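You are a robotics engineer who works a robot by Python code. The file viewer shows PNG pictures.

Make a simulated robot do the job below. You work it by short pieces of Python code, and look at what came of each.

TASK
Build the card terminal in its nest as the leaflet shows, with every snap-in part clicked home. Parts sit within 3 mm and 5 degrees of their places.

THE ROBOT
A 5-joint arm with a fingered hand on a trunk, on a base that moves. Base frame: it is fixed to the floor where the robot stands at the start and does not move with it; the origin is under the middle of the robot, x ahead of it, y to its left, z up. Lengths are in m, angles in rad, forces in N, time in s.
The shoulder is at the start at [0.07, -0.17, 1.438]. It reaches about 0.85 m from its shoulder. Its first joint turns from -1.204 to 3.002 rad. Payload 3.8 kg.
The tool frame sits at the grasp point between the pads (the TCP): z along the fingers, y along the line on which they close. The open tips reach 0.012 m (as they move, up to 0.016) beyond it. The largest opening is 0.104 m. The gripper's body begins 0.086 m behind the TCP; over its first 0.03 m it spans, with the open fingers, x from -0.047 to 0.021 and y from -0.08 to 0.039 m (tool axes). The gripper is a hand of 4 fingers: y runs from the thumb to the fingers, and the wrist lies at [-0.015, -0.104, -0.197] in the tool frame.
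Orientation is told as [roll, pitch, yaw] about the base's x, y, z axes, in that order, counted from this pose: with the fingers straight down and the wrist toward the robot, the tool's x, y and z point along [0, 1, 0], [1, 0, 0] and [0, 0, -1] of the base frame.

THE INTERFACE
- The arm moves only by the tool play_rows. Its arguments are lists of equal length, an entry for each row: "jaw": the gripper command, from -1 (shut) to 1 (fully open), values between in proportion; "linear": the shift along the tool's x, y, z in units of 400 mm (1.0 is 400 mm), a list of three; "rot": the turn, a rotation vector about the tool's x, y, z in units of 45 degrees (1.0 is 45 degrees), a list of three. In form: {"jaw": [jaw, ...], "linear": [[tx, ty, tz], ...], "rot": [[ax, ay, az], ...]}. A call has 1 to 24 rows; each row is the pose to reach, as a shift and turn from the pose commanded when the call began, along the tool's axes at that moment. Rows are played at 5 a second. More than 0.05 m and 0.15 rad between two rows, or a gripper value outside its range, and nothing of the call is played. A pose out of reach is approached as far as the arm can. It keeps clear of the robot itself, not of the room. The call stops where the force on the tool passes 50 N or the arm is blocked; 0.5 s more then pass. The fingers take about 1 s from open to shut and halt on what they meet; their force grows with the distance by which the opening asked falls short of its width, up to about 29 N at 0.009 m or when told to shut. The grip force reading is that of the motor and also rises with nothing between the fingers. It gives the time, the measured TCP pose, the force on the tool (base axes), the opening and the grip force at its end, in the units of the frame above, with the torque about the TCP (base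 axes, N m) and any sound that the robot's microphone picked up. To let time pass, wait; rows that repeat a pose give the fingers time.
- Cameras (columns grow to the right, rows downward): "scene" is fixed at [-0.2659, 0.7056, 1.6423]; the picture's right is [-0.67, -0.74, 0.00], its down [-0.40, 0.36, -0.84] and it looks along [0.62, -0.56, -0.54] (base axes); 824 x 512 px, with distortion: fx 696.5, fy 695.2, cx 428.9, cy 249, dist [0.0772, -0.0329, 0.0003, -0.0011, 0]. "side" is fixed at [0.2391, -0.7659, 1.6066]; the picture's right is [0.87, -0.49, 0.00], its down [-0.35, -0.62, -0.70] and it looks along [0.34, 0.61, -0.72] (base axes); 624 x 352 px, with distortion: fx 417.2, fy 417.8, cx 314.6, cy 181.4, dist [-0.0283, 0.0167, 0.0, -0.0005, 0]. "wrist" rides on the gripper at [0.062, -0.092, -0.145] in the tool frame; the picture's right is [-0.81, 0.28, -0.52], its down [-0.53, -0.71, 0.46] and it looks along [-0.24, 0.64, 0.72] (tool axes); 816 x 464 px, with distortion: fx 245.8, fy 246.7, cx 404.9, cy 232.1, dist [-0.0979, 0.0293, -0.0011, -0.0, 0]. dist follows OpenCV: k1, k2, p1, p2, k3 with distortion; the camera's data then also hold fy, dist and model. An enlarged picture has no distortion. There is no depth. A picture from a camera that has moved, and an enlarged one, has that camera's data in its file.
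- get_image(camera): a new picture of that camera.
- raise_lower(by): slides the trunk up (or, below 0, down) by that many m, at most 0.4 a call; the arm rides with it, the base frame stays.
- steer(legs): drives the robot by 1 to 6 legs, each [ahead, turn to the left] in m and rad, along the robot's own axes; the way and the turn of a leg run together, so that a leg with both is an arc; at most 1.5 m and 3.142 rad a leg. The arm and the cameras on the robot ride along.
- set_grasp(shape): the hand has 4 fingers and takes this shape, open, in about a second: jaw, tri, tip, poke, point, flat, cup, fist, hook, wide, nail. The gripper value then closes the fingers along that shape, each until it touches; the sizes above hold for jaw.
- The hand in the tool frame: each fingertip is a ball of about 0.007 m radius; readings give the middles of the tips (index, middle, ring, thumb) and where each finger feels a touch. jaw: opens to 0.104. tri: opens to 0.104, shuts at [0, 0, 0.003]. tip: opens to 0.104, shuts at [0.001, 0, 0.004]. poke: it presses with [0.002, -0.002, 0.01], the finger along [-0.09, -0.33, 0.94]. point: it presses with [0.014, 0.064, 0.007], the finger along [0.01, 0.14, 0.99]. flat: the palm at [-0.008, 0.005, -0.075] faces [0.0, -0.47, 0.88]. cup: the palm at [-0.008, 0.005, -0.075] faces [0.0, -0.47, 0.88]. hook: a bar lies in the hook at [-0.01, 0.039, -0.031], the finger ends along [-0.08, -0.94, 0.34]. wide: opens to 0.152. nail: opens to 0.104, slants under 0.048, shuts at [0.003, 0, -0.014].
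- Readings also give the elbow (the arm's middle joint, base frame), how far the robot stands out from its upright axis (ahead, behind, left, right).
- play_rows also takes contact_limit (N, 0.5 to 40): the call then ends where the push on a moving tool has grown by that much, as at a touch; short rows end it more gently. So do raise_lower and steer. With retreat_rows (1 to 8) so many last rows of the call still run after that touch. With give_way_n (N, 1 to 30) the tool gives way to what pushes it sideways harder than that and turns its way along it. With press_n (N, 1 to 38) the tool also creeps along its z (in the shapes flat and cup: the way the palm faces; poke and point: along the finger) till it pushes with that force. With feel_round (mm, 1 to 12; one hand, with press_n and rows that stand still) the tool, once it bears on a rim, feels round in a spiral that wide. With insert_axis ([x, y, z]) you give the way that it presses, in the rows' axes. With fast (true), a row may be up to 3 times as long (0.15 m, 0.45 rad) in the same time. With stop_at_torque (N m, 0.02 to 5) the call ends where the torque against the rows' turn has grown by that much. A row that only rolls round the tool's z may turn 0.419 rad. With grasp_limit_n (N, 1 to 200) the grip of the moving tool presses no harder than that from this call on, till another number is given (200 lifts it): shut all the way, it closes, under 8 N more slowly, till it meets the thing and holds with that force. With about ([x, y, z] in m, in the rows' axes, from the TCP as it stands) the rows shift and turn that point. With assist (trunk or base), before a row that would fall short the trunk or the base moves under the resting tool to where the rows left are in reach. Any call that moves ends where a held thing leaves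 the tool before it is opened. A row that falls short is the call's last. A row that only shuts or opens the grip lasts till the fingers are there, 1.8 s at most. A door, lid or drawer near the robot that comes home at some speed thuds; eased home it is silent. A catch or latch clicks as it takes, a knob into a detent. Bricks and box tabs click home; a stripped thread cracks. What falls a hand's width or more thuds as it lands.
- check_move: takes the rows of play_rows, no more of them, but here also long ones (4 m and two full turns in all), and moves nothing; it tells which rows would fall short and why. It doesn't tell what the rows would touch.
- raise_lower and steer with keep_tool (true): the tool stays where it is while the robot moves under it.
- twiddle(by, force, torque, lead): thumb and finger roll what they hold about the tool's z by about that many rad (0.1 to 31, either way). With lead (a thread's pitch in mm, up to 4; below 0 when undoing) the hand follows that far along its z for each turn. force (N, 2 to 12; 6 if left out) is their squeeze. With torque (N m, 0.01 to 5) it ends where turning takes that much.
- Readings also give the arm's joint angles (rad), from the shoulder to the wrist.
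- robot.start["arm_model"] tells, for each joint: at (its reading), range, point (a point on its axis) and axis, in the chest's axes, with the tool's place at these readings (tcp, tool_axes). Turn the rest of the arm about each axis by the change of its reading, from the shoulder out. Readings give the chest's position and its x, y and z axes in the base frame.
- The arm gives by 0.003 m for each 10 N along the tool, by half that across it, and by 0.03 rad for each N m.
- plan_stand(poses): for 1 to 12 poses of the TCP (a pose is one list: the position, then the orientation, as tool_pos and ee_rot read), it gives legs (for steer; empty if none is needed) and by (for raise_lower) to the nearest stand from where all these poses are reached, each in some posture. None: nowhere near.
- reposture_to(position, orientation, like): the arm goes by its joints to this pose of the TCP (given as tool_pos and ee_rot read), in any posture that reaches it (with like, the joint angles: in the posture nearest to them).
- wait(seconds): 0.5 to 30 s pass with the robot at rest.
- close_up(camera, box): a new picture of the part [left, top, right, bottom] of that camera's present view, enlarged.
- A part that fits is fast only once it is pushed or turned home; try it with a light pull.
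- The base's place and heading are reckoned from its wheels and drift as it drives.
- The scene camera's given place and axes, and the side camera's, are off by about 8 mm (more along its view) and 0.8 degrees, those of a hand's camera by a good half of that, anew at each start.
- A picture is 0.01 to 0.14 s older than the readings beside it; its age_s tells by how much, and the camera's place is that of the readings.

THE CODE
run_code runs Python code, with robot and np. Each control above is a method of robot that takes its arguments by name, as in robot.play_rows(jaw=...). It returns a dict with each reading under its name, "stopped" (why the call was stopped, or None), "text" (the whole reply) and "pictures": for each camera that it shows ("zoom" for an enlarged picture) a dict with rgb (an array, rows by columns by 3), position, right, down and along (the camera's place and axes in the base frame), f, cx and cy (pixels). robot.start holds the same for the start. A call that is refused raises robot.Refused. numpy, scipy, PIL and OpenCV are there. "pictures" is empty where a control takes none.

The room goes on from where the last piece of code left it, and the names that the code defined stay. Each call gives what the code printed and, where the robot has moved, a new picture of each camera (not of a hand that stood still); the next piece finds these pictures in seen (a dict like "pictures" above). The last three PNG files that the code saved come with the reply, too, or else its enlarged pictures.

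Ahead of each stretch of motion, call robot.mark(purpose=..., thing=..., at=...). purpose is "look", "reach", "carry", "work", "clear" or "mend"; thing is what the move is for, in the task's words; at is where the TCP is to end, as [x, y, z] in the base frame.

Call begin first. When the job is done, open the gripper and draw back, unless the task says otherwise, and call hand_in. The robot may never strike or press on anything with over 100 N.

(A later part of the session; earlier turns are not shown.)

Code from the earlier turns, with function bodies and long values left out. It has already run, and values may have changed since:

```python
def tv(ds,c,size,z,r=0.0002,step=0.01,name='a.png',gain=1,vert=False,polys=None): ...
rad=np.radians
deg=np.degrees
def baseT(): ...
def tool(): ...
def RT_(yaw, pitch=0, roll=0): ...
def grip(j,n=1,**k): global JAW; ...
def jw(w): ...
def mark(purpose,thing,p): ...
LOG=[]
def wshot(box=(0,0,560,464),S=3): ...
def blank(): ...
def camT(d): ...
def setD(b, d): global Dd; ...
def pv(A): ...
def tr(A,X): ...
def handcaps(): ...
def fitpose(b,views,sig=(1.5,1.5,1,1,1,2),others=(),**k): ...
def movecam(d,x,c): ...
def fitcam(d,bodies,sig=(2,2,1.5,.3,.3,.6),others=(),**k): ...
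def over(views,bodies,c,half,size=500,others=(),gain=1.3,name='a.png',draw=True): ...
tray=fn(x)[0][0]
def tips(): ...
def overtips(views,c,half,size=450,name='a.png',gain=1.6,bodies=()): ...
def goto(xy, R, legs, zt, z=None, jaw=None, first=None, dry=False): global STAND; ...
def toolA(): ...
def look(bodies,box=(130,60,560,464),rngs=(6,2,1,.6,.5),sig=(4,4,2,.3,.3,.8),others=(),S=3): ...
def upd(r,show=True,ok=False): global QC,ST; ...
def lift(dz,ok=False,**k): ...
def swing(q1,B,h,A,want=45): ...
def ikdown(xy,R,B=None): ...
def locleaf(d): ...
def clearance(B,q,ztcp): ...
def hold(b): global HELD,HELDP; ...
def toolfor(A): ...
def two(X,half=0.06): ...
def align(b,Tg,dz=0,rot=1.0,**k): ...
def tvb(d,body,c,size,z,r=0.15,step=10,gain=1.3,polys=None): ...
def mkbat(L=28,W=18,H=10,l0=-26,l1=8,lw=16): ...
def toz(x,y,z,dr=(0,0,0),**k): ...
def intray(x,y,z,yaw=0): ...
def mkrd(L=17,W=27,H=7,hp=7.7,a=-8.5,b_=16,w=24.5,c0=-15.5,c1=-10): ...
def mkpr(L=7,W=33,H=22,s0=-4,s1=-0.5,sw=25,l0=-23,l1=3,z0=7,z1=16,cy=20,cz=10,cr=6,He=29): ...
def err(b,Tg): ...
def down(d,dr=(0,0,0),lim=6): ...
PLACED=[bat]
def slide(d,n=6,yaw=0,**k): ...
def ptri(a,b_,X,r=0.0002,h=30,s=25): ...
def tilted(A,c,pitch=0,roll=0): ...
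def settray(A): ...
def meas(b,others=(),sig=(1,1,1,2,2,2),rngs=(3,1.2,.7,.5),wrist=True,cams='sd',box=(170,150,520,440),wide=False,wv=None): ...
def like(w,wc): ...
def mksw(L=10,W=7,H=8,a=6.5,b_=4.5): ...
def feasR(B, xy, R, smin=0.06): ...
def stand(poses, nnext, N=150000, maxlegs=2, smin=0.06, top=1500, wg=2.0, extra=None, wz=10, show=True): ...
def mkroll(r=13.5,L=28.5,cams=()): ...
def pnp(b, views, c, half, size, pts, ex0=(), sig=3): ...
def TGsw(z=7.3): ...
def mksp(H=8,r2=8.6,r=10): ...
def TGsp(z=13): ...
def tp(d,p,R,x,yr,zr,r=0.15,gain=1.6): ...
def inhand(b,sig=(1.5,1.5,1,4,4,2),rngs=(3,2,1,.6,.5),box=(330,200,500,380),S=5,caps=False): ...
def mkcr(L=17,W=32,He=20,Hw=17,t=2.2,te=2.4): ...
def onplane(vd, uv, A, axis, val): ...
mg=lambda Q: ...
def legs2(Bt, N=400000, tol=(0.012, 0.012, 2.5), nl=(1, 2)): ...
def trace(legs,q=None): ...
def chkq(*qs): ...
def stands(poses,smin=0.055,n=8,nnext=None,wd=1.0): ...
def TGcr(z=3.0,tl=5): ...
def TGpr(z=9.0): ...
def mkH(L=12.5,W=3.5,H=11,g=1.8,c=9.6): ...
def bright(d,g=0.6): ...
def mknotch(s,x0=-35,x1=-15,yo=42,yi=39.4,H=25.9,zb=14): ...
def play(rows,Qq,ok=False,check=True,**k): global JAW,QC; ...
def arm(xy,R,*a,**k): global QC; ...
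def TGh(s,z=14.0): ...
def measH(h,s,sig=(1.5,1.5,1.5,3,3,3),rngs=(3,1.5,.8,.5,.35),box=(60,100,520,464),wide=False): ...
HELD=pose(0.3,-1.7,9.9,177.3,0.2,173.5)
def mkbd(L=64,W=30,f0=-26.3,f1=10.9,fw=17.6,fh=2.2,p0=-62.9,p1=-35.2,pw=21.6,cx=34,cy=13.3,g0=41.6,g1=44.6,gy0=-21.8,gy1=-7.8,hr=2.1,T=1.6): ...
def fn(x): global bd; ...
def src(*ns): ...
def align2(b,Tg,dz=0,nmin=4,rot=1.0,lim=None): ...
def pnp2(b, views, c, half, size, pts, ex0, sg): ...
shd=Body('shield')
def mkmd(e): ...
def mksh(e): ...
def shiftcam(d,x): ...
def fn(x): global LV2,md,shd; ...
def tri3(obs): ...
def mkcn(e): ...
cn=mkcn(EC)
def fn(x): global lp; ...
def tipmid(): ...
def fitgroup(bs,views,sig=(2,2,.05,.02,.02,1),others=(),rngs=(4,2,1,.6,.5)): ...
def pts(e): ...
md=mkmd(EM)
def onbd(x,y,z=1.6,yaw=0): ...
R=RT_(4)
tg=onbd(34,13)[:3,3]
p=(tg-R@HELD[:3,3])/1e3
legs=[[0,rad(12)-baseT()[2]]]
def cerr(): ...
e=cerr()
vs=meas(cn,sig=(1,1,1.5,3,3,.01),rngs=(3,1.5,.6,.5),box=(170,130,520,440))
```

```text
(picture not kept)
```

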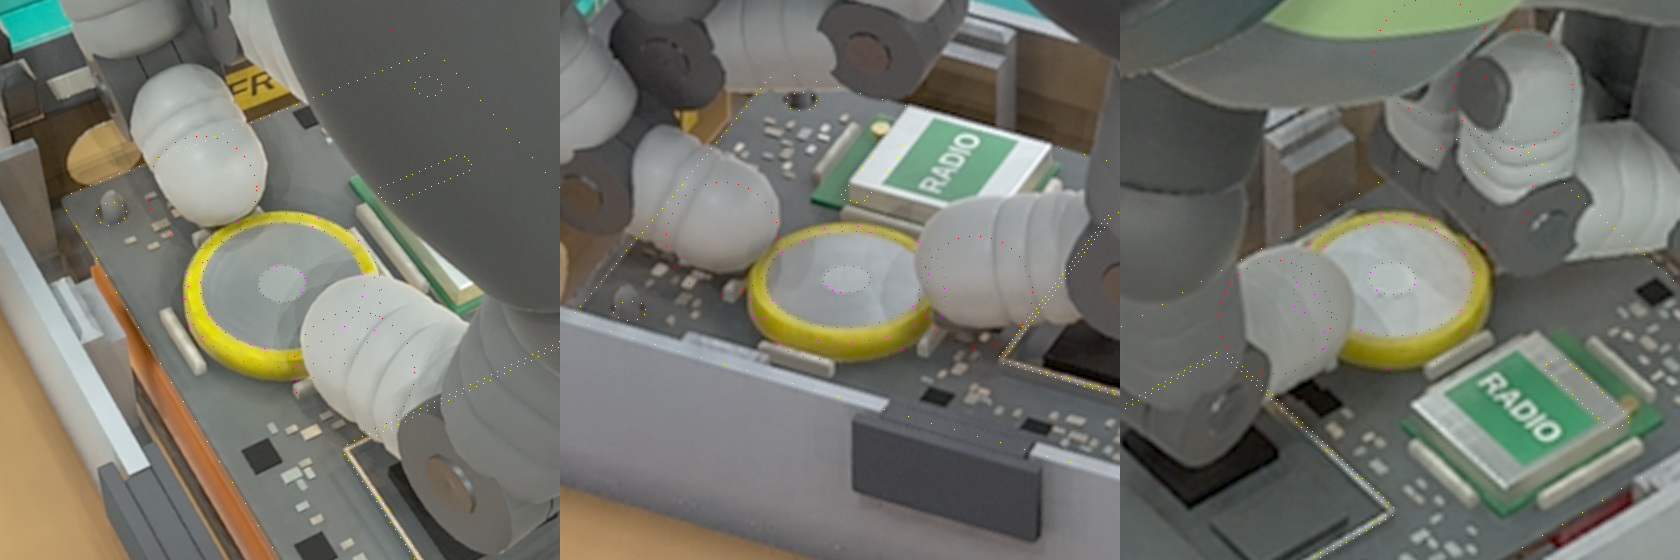

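```python
blank()
mark('work','coin cell',tool()[0]+[0,0,0.002])
grip(jw(0.023),1);hold(None)
lift(0.008)
grip(-1,2,grasp_limit_n=8)
r=lift(-0.012,ok=True,contact_limit=8)
print(ST.get('touch'))
```

```text
>> ['heard: snap']
t=523.1 tcp [ 3.5 12.4 20.7] rpy [-0.11  0.23  4.48] F [-0.5, 0.0, 0.9] w 0.0228 gf 0.0  {'mean force': [0.19, 0.22, 0.49], 'heard': 'snap'}
t=523.9 tcp [ 4.7 12.8 27.7] rpy [0.   0.   4.53] F [-0.1, -0.2, -1.5] w 0.0241 gf 0.0  
t=525.8 tcp [ 4.8 12.6 27.6] rpy [0.   0.   4.53] F [-0.3, 0.4, 0.1] w 0.0001 gf 7.5  {'mean force': [0.03, -0.08, 0.13]}
t=527.3 tcp [ 5.7 12.4 22. ] rpy [ 0.   -0.57  4.48] F [0.8, -0.5, 2.9] w 0.0001 gf 7.9 the force on the tool changed by as much as was asked; the commanded pose is now the measured one 
None
at 528 s; pictures: scene, wrist, side, z.png
```

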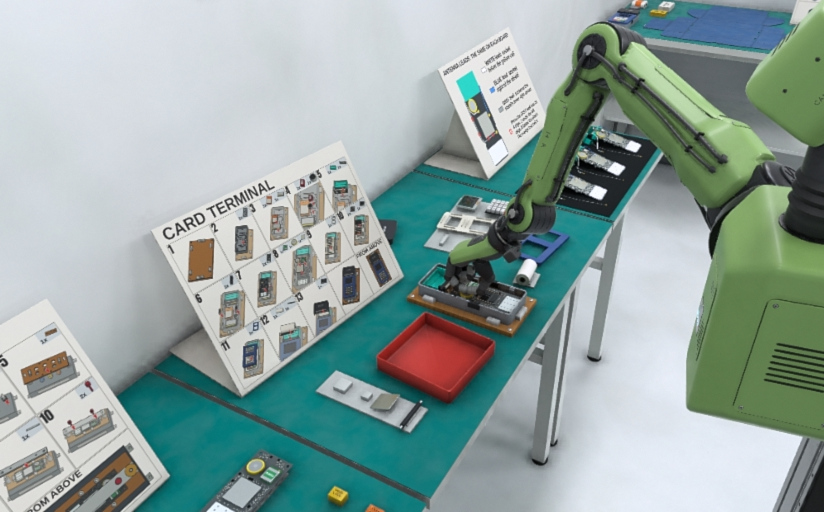

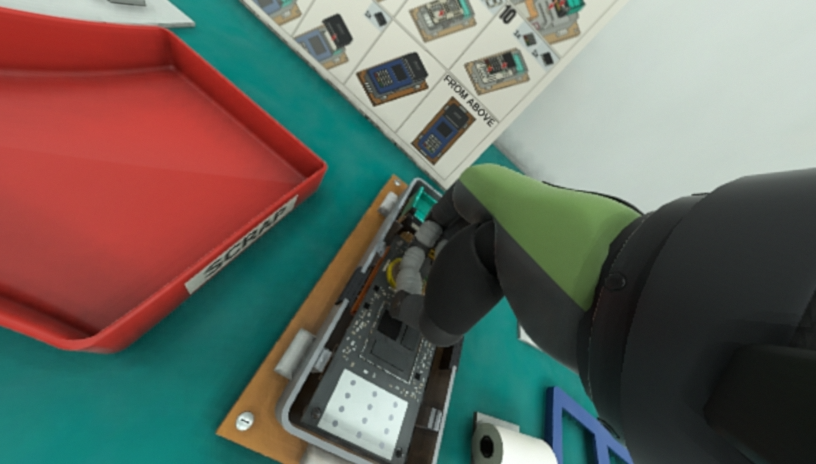

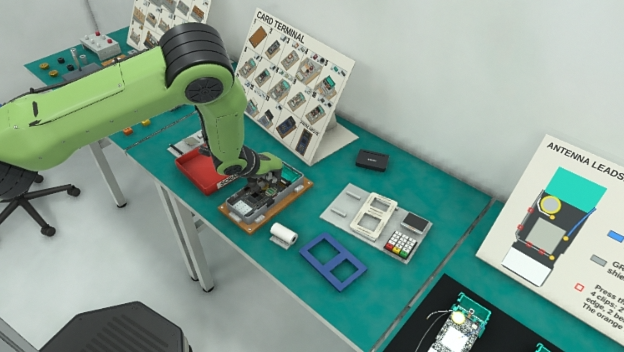

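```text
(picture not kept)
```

```python
blank()
p=tool()[0];mark('clear','coin cell',p+[0,0,0.04])
lift(0.04)
PLACED.append(cn)
vs=meas(cn,sig=(.7,.7,.5,2,2,.01),rngs=(1.5,1,.6,.5),box=(170,130,520,440));print(cerr())
v2=two(np.array([-0.0,0.28,0.02]),0.09)
tv(v2,np.array([0.0,0.275]),np.array([0.16,0.10]),0.032,0.00025,0.01,'b.png')
over(vs,[cn,md,bd],(4,5,28),35,size=500)
```

```text
t=529.6 tcp [ 5.1 11.  59.9] rpy [-0.23 -0.23  4.36] F [0.0, 0.6, 0.2] w 0.0001 gf 7.9  
tray [-0.27  0.48  9.98  0.08  0.05 -0.09]
fit [((505, 490), 'inl 445', '0.04')] sd [0.05 0.05 0.08 0.07 0.06 0.02]
cam moved [-0.7   0.19  1.8   0.05 -0.12  0.09]
tcp moved by [-0.7   0.19  1.8 ] turn [ 0.05 -0.12  0.09]
fit [((115, 101), 'inl 91', '0.06'), ((112, 99), 'inl 71', '0.14'), ((112, 106), 'inl 68', '0.15')] sd [0.07 0.07 0.09 0.55 0.56 0.02]
coin [  3.91  13.67  26.22 -81.33  -0.52  -0.31]
in shell [  4.18  13.16  16.26 -81.41  -0.43  -0.25]
[ 0.79 -0.26 -0.37 -0.56  0.23]
at 530 s; pictures: scene, wrist, side, z.png, b.png, a.png
```

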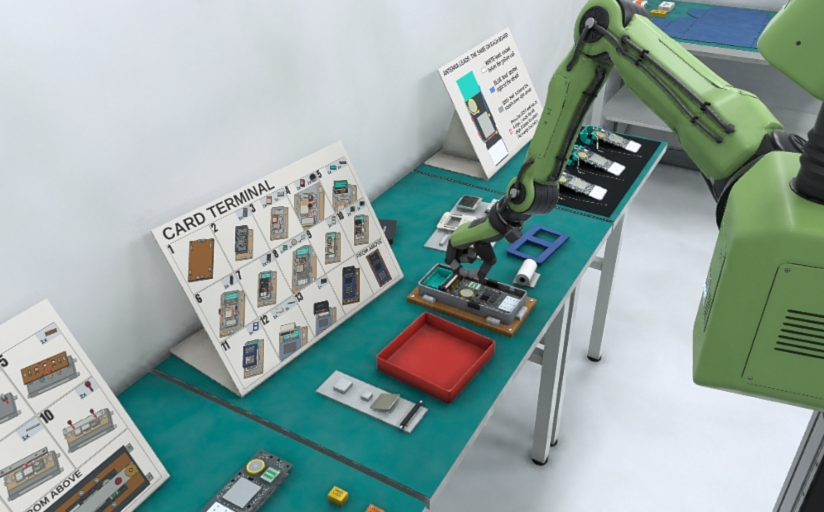

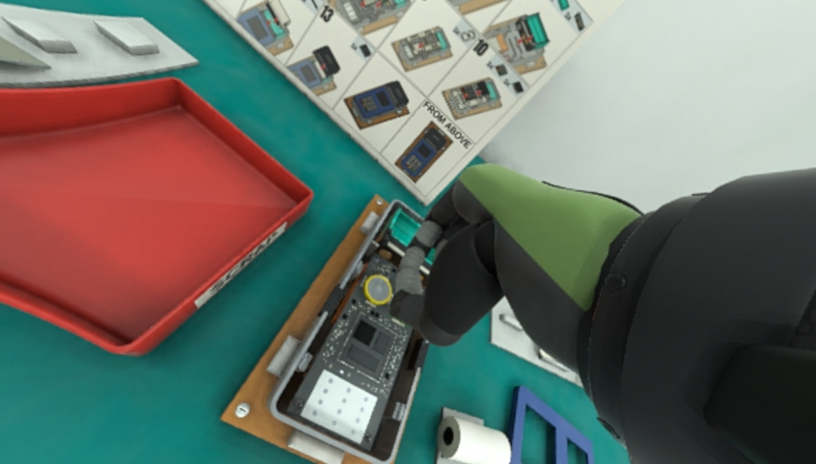

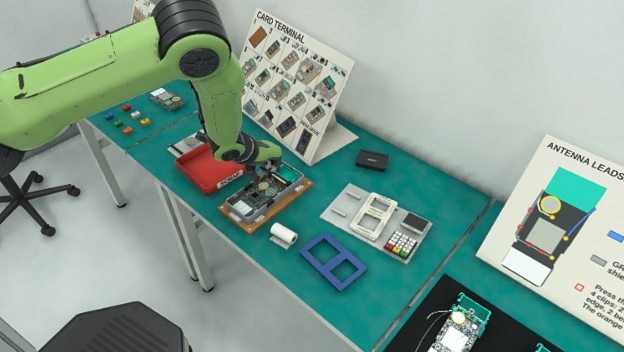

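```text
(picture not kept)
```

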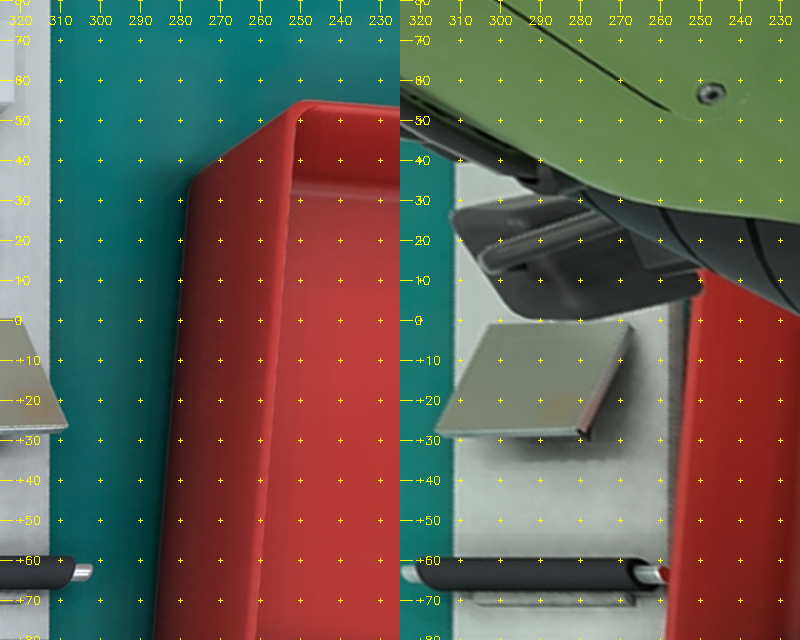

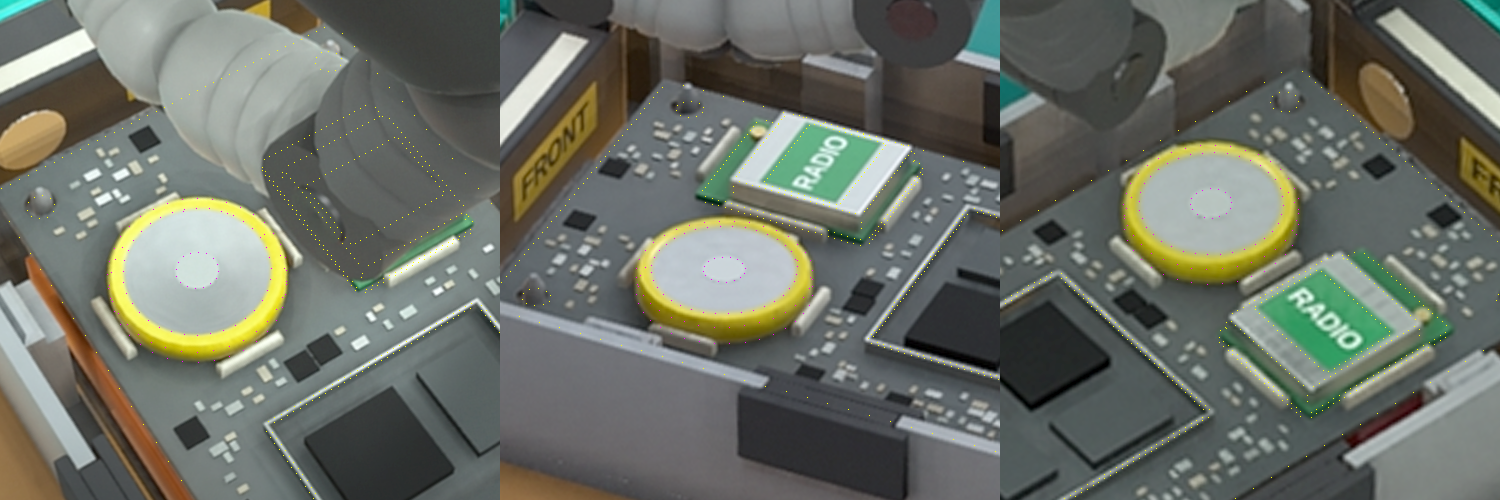

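```python
blank()
fitpose(bd,vs,sig=(1,.7,.2,.2,.2,.3),rngs=(2,1,.6,.5),others=[tray,md,cn]);print(pv(np.linalg.inv(tray.pose)@bd.pose))
fitpose(md,vs,sig=(.7,.7,.5,1,1,1),rngs=(1.5,1,.6,.5),others=[tray,cn]);print(err(md,onbd(34,-15)),cerr())
print([ (round(s['time'],1),s.get('heard')) for s in LOG if s.get('heard')])
for hd in(44,46,48):
    B=np.array([[*baseT()[:2],rad(hd)]]);a=feasR(B,shd.pose[:2,3]/1e3,RT_(91.7,18),0.03);print(hd,a[0],a[2].round(3),a[3].round(2))
for hd in(12,20,26,32):
    B=np.array([[*baseT()[:2],rad(hd)]]);a=feasR(B,(-0.037,0),RT_(90,-3),0.03);print(hd,a[0],a[2].round(3),a[3].round(2),a[1].round(2))
```

```text
fit [((411, 405), 'inl 343', '0.06'), ((373, 364), 'inl 245', '0.14'), ((407, 395), 'inl 237', '0.18')] sd [0.03 0.03 0.04 0.09 0.06 0.05]
board [-29.95   0.62  24.81   0.05   0.12   0.01]
[-29.69   0.16  14.81  -0.04   0.07   0.1 ]
fit [((111, 51), 'inl 39', '0.18'), ((168, 159), 'inl 120', '0.13'), ((168, 165), 'inl 90', '0.19')] sd [0.08 0.09 0.07 0.47 0.5  0.46]
module [  3.78 -14.37  26.89  -0.    -0.21  -0.27]
[-0.29 -0.01  0.55 -0.27 -0.33 -0.05] [-0.14  0.02 -0.13 -0.56  0.23]
[(154.6, 'snap'), (205.0, 'pop'), (209.2, 'snap'), (212.7, 'snap'), (242.9, 'snap'), (293.1, 'snap'), (324.3, 'snap'), (357.7, 'snap'), (495.0, 'snap'), (523.1, 'snap')]
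44 [ True] [0.098] [-0.26]
46 [ True] [0.109] [-0.29]
48 [ True] [0.115] [-0.32]
12 [ True] [0.103] [-0.29] [[-0.82  2.2   1.66  0.71  1.06]]
20 [ True] [0.12] [-0.38] [[-0.98  1.98  1.59  0.62  0.92]]
26 [ True] [0.122] [-0.42] [[-1.05  1.83  1.53  0.61  0.85]]
32 [False] [0.123] [-0.45] [[-1.09  1.68  1.46  0.62  0.78]]
at 530 s; pictures: z.png
```

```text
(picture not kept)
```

```python
blank()
R=RT_(91.7,18.5);tg=tr(shd.pose,np.array([[1.0,0,0.3]]))[0];pT=tg-R@np.array([0,0,-6.0]);print(pT)
mark('reach','shield lid',pT/1e3)
legs=[[0,rad(45)-baseT()[2]]]
goto(pT[:2]/1e3,R,legs,0.058,z=0.04,jaw=jw(0.036),first='arm')
w=look([lp,shd],box=(200,170,500,400),S=5,sig=(6,6,2,.3,.3,1),rngs=(12,4,1.5,.6,.5))
print(tr(np.linalg.inv(shd.pose),tips()).round(1),ST['fingertips'])
vs=two(np.array([0.0,0.305,0.03]),0.08)
overtips([w]+vs,(0,305,32),65,size=560,bodies=[shd,lp])
```

```text
[ -4.8015 315.7127   4.8104]
clear arm-first 0.097 drive-first 0.083 pre 0.000 z end 0.137 rows 11 q [-0.78  2.12  1.67  0.7   1.69] via [-0.05  0.01]
base [-0.5455  0.243 ] 45.4 None
t=536.3 tcp [ -5.7 317.7  39.7] rpy [18.68  0.06 91.89] F [1.0, 0.4, 0.0] w 0.0351 gf 0.2  
fit [((306, 246), 'inl 203', '0.10')] sd [0.12 0.14 0.19 0.26 0.14 0.07]
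cam moved [ 0.55 -4.45 -1.81 -0.11 -0.91 -0.86]
tcp moved by [ 0.55 -4.45 -1.81] turn [-0.11 -0.91 -0.86]
[[ 23.8  13.6  37.6]
 [ -4.2   5.6  71.8]
 [ -7.7 -10.2  81.8]
 [-26.8  14.1  39.8]] [[0.0013, 0.0248, -0.0129], [-0.0087, -0.0034, -0.0464], [-0.025, -0.0067, -0.0557], [0.0009, -0.0259, -0.0146]]
at 536 s; pictures: scene, wrist, side, z.png, a.png
```

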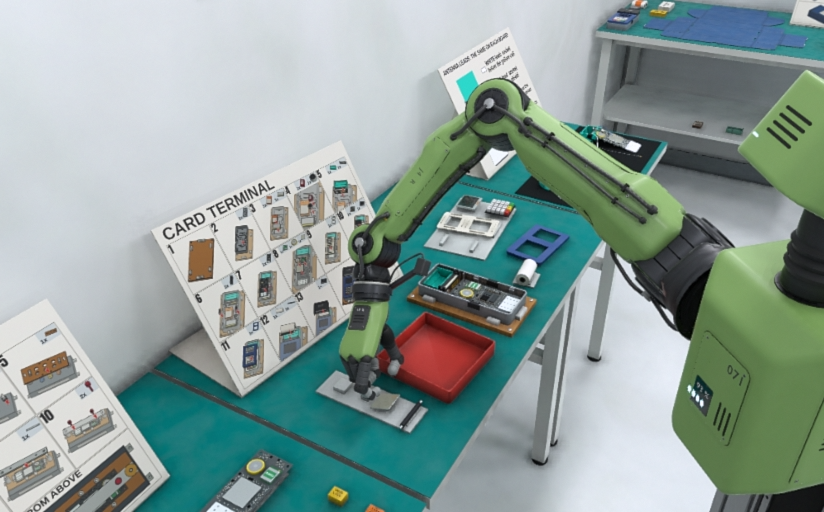

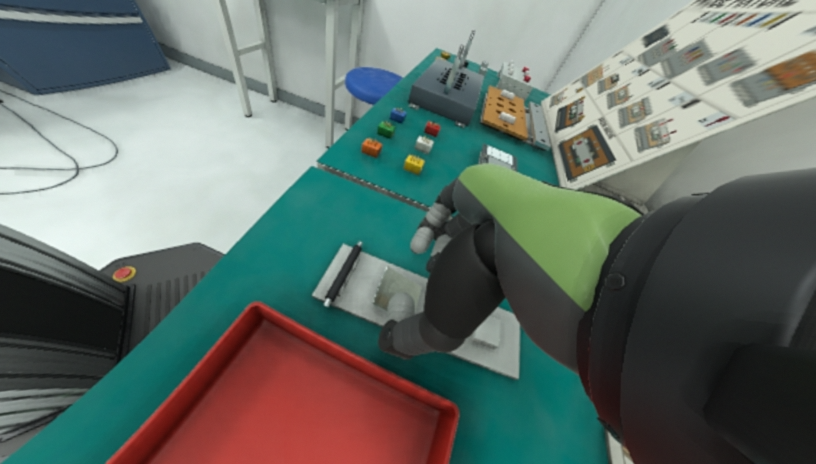

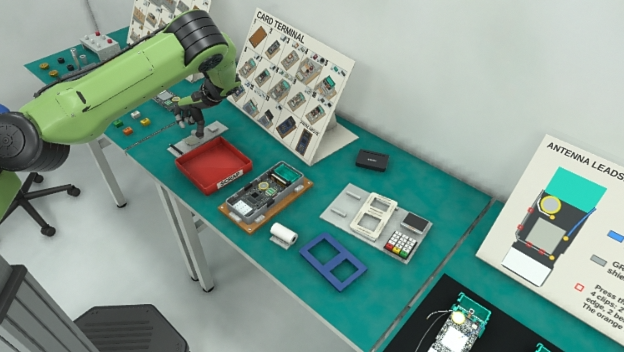

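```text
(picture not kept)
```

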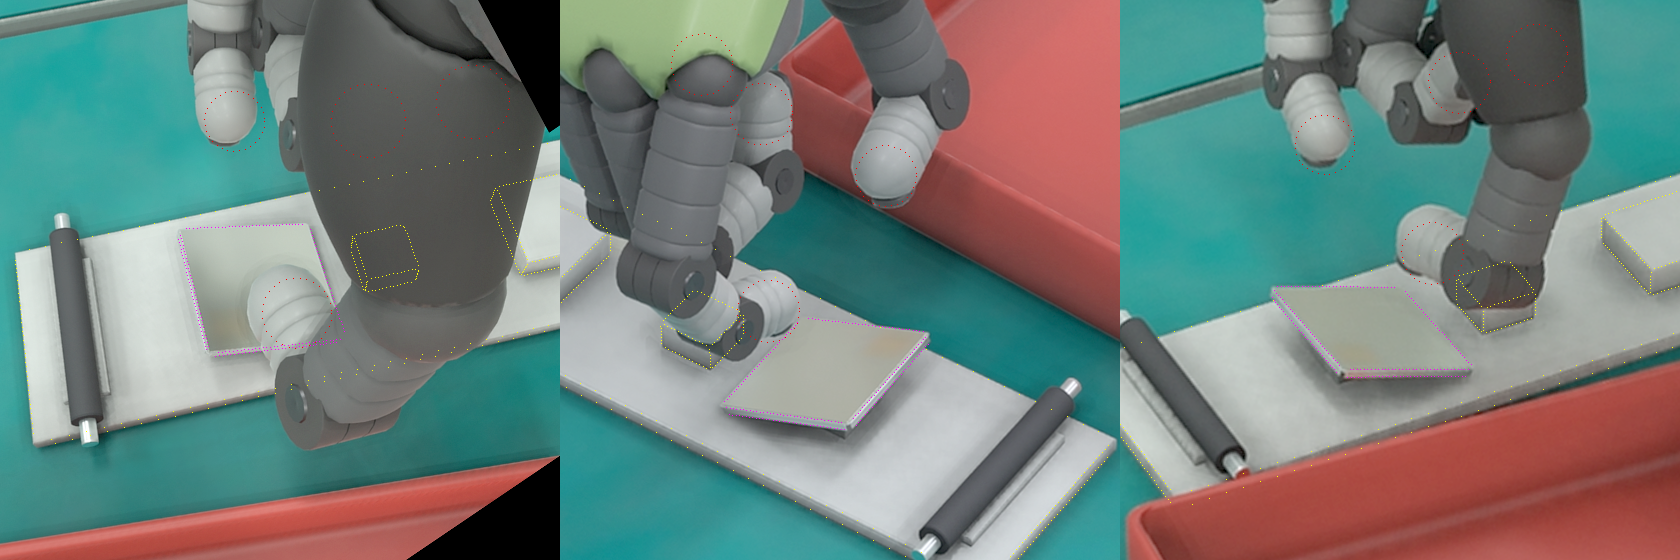

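```python
blank()
d=pT-tool()[0]*1e3;print(d)
r=down(d,(0,0,0.6),lim=2.5)
w=look([lp,shd],box=(200,170,500,400),S=5,sig=(1.5,1.5,1.5,.2,.2,.4),rngs=(4,1.5,.6,.5))
print(tr(np.linalg.inv(shd.pose),tips()[[0,3]]).round(1),ST.get('touch'),tr(np.linalg.inv(shd.pose)@toolA(),np.array([[0,21,-6.],[0,-21,-6]])).round(1))
vs=two(np.array([0.0,0.305,0.02]),0.07)
overtips([w]+vs,(-3,312,15),42,size=620,bodies=[shd,lp])
```

```text
[  0.3736   2.4684 -33.0742]
t=540.0 tcp [ -4.8 316.2   5.7] rpy [18.85  0.17 91.42] F [-0.4, -0.1, -0.1] w 0.0351 gf 0.1  
fit [((191, 153), 'inl 143', '0.04')] sd [0.08 0.19 0.44 0.29 0.21 0.11]
cam moved [-0.47  1.89 -0.96 -0.07 -0.15  0.37]
tcp moved by [-0.47  1.89 -0.96] turn [-0.07 -0.15  0.37]
[[ 28.3   1.8   6.5]
 [-22.3   1.7   9. ]] None [[ 24.4   0.2  -0.3]
 [-17.6   0.4   0.4]]
at 540 s; pictures: scene, wrist, side, z.png, a.png
```

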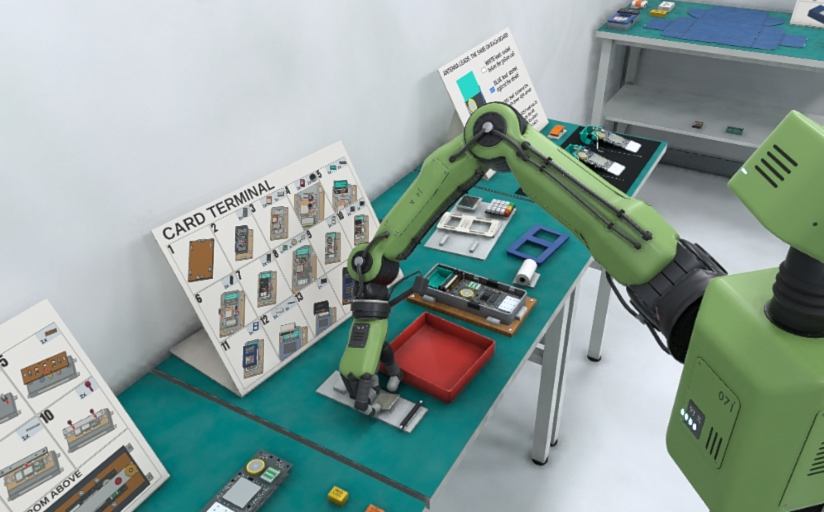

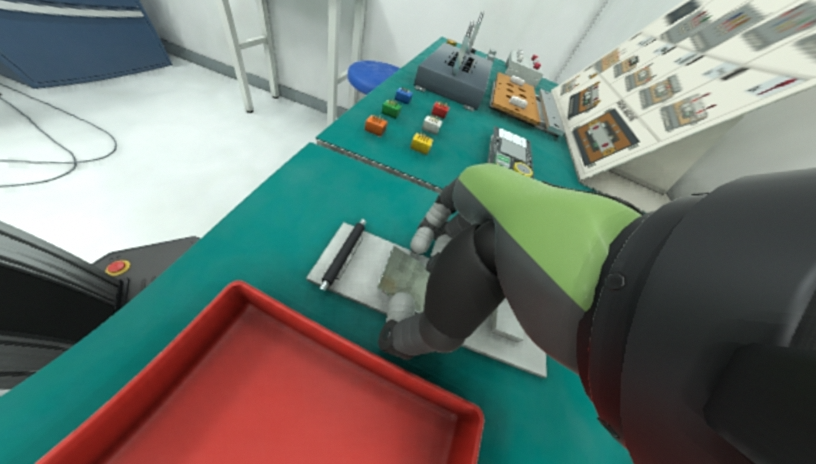

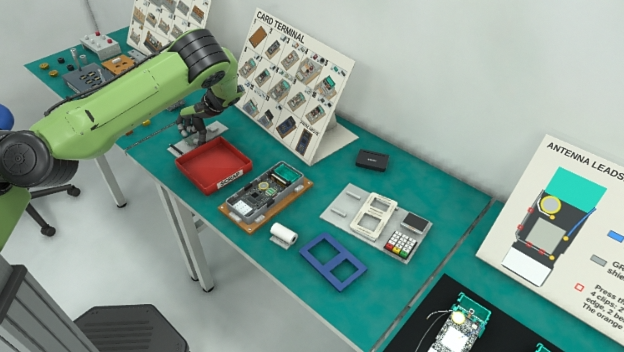

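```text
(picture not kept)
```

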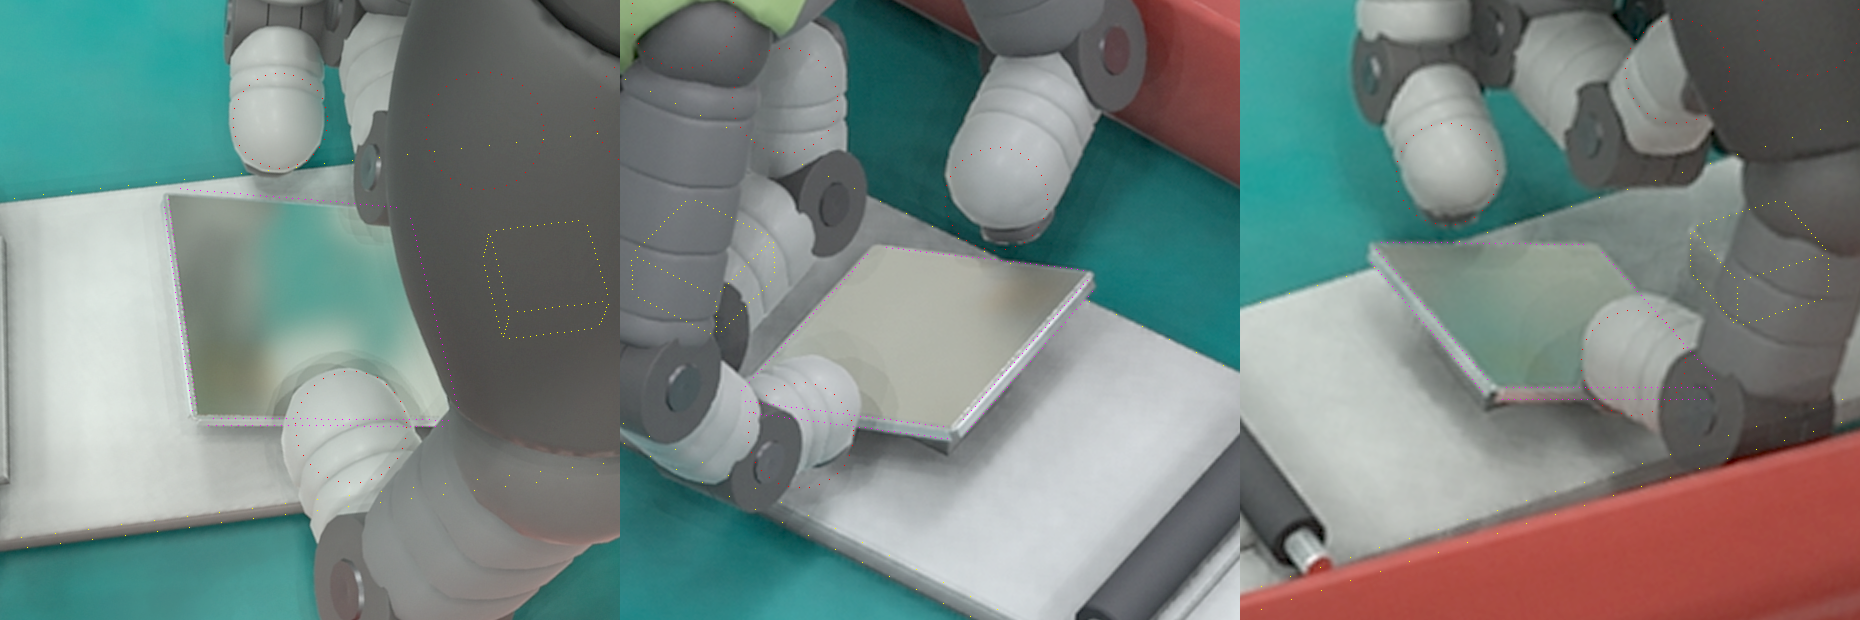

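```python
blank()
v3=two(np.array([-0.055,0.316,0.015]),0.06)
over(v3+[LV2[1]],[],(-55,316,14),42,size=620,name='b.png')
w0=camT(wshot((200,170,600,420),5));w0['caps']=handcaps()
for dv in(-3,-1.5,0):
    a=fitcam(movecam(w0,np.array([0,dv,1,0,0,0.]),tool()[0]),[lp,shd],sig=(1.5,1.5,1.5,.1,.1,.3),rngs=(2,1.2,.6,.5))
over([a],[shd,lp],(10,312,8),85,size=900)
```

```text
fit [((244, 218), 'inl 193', '0.05')] sd [0.06 0.13 0.24 0.15 0.12 0.07]
cam moved [ 0.66  2.21  0.91  0.01 -0.04 -0.05]
fit [((248, 194), 'inl 176', '0.06')] sd [0.06 0.13 0.29 0.17 0.12 0.07]
cam moved [-0.06  1.61 -1.3  -0.   -0.01 -0.02]
fit [((248, 196), 'inl 176', '0.05')] sd [0.06 0.12 0.26 0.16 0.12 0.07]
cam moved [-0.06  0.11 -1.26 -0.01 -0.02 -0.  ]
at 540 s; pictures: z.png, b.png, a.png
```

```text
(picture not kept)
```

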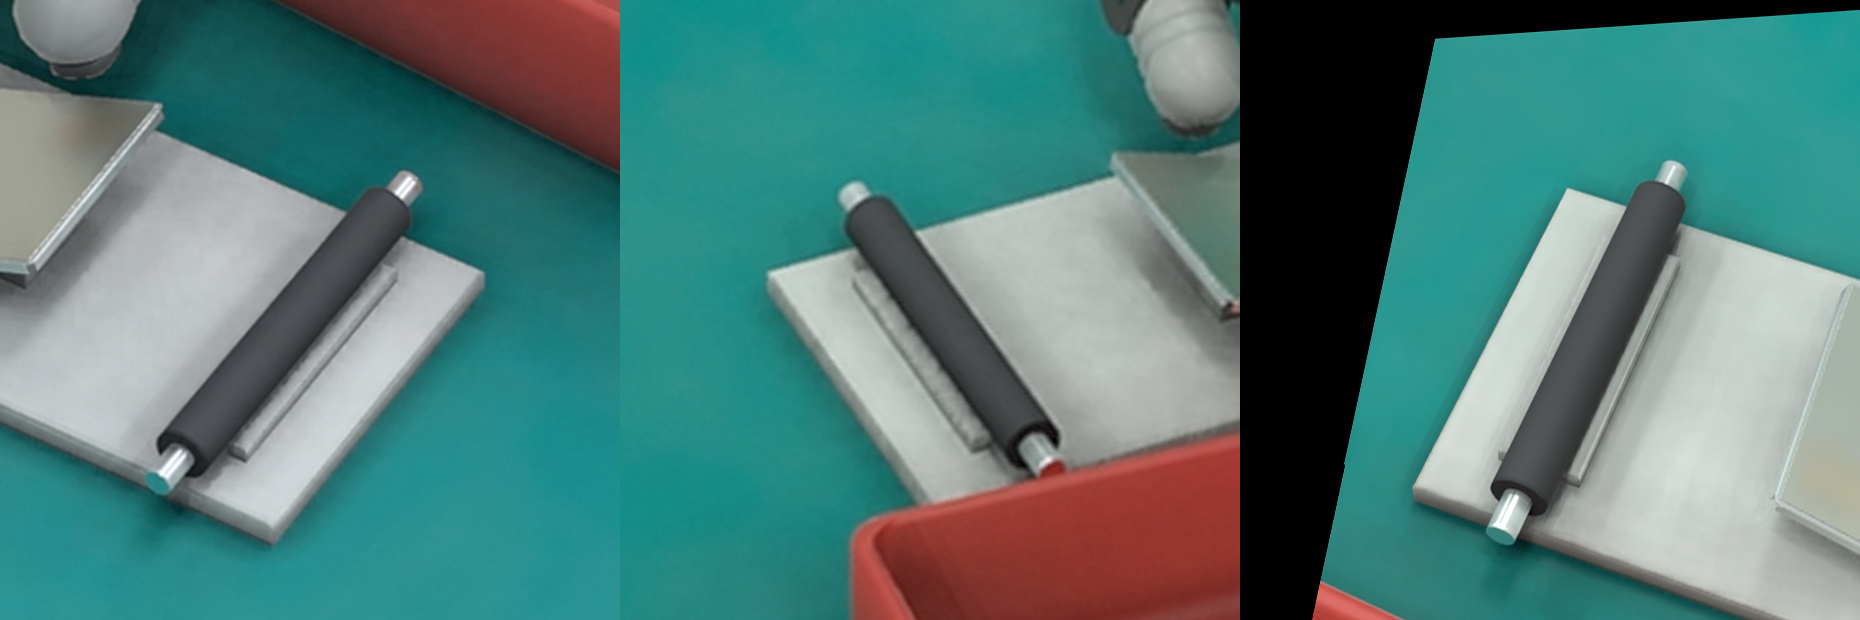

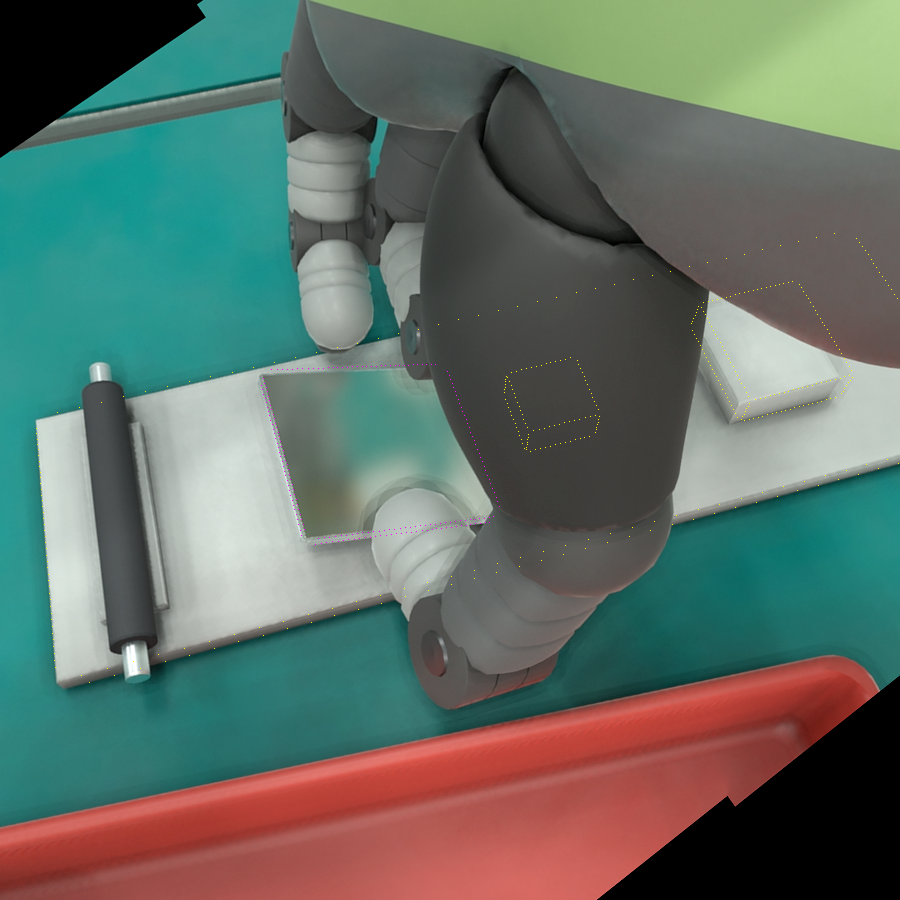

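```python
blank()
wraw=wshot((200,170,600,420),5);w0=camT(wraw);w0['caps']=[c for c in handcaps()][:-3]+[(c[0],c[1],c[2]-10) for c in handcaps()[-3:]]
a=fitcam(movecam(w0,np.array([0.7,-0.8,1.9,0,0,0.]),tool()[0]),[lp,shd],sig=(1.5,1.5,1.5,.2,.2,.3),rngs=(2,1.2,.6,.5))
setD(a,wraw)
print(tr(np.linalg.inv(shd.pose),tips()[[0,3]]).round(1),tr(np.linalg.inv(shd.pose)@toolA(),np.array([[0,21,-6.],[0,-21,-6]])).round(1))
over([a],[shd,lp],(10,312,8),85,size=900,name='b.png')
overtips([a]+vs,(-3,312,15),42,size=620,bodies=[shd,lp])
```

```text
fit [((287, 237), 'inl 198', '0.06')] sd [0.05 0.09 0.14 0.22 0.1  0.07]
cam moved [ 0.05 -0.24  0.54 -0.05 -0.29 -0.15]
tcp moved by [ 0.74 -1.04  2.44] turn [-0.05 -0.29 -0.15]
[[ 27.3   1.9   9.1]
 [-23.4   2.   11.5]] [[ 23.4   0.4   2.3]
 [-18.6   0.7   2.9]]
at 540 s; pictures: z.png, b.png, a.png
```

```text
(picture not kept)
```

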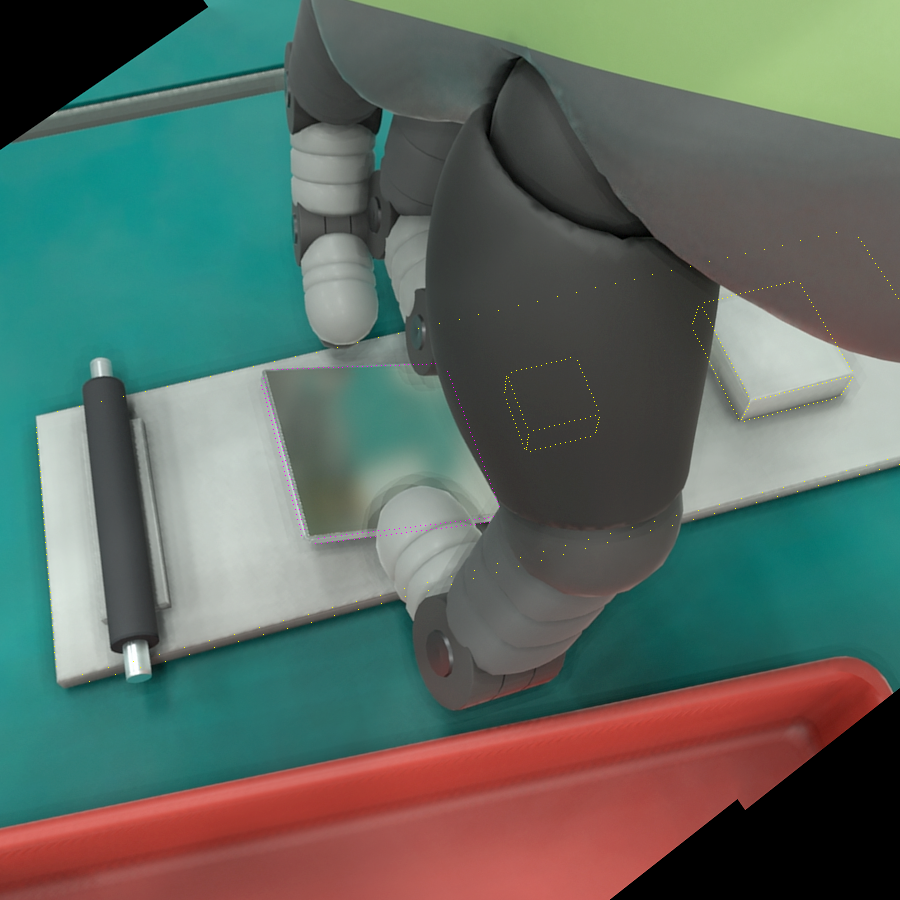

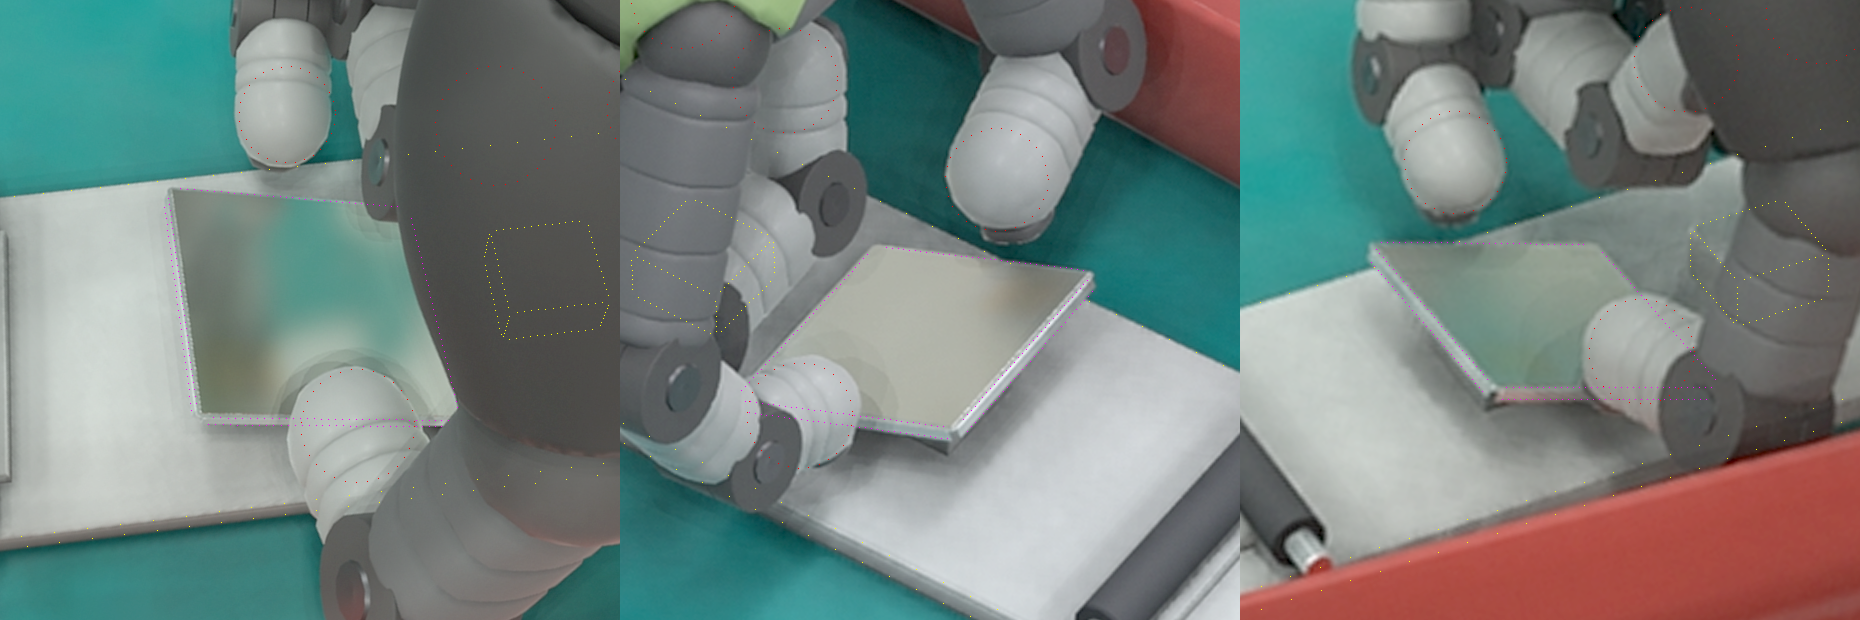

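```python
blank()
r=down([0,-1.8,-2.9],lim=2)
def lookL(bodies,x0=(0,0,0),others=(),box=(200,170,600,420),sig=(1.5,1.5,1.5,.2,.2,.3),rngs=(3,1.2,.6,.5)):
    wraw=wshot(box,5);w0=camT(wraw);hc=handcaps();w0['caps']=hc[:-3]+[(c[0],c[1],c[2]-10) for c in hc[-3:]]
    a=fitcam(movecam(w0,np.r_[x0,0,0,0.],tool()[0]),bodies,sig=sig,rngs=rngs,others=others);setD(a,wraw);return a
a=lookL([lp,shd])
print(ST.get('touch'),tr(np.linalg.inv(shd.pose)@toolA(),np.array([[1,21,-6.],[1,-21,-6]])).round(1))
vs=two(np.array([0.0,0.305,0.02]),0.07)
overtips([a]+vs,(-3,312,15),42,size=620,bodies=[shd,lp])
```

```text
t=541.3 tcp [ -5.5 313.9   3.1] rpy [18.79  0.06 91.75] F [0.3, 0.3, -0.6] w 0.0351 gf 0.0  
fit [((251, 209), 'inl 183', '0.05')] sd [0.05 0.1  0.15 0.22 0.1  0.07]
cam moved [ 0.17 -0.56  0.01 -0.07 -0.22  0.05]
tcp moved by [ 0.17 -0.56  0.01] turn [-0.07 -0.22  0.05]
None [[ 19.6   0.8  -1.8]
 [-22.4   1.   -1.3]]
at 541 s; pictures: scene, wrist, side, z.png, a.png
```

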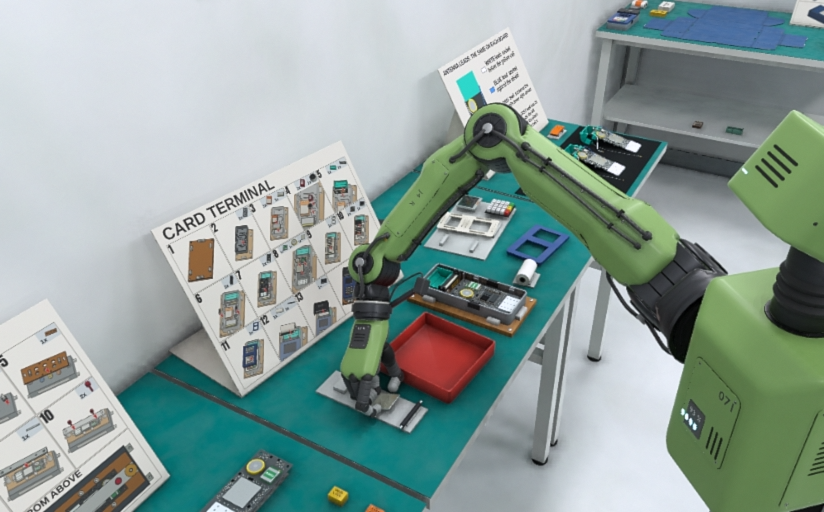

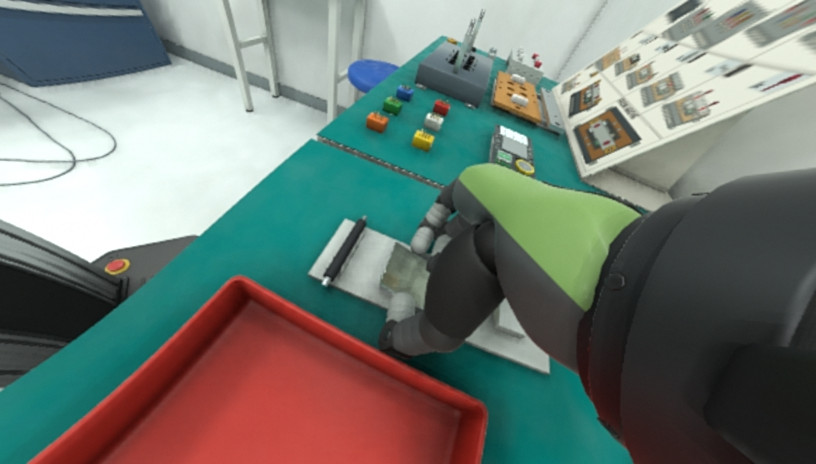

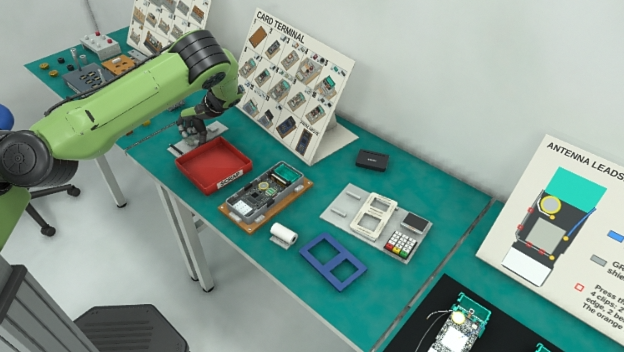

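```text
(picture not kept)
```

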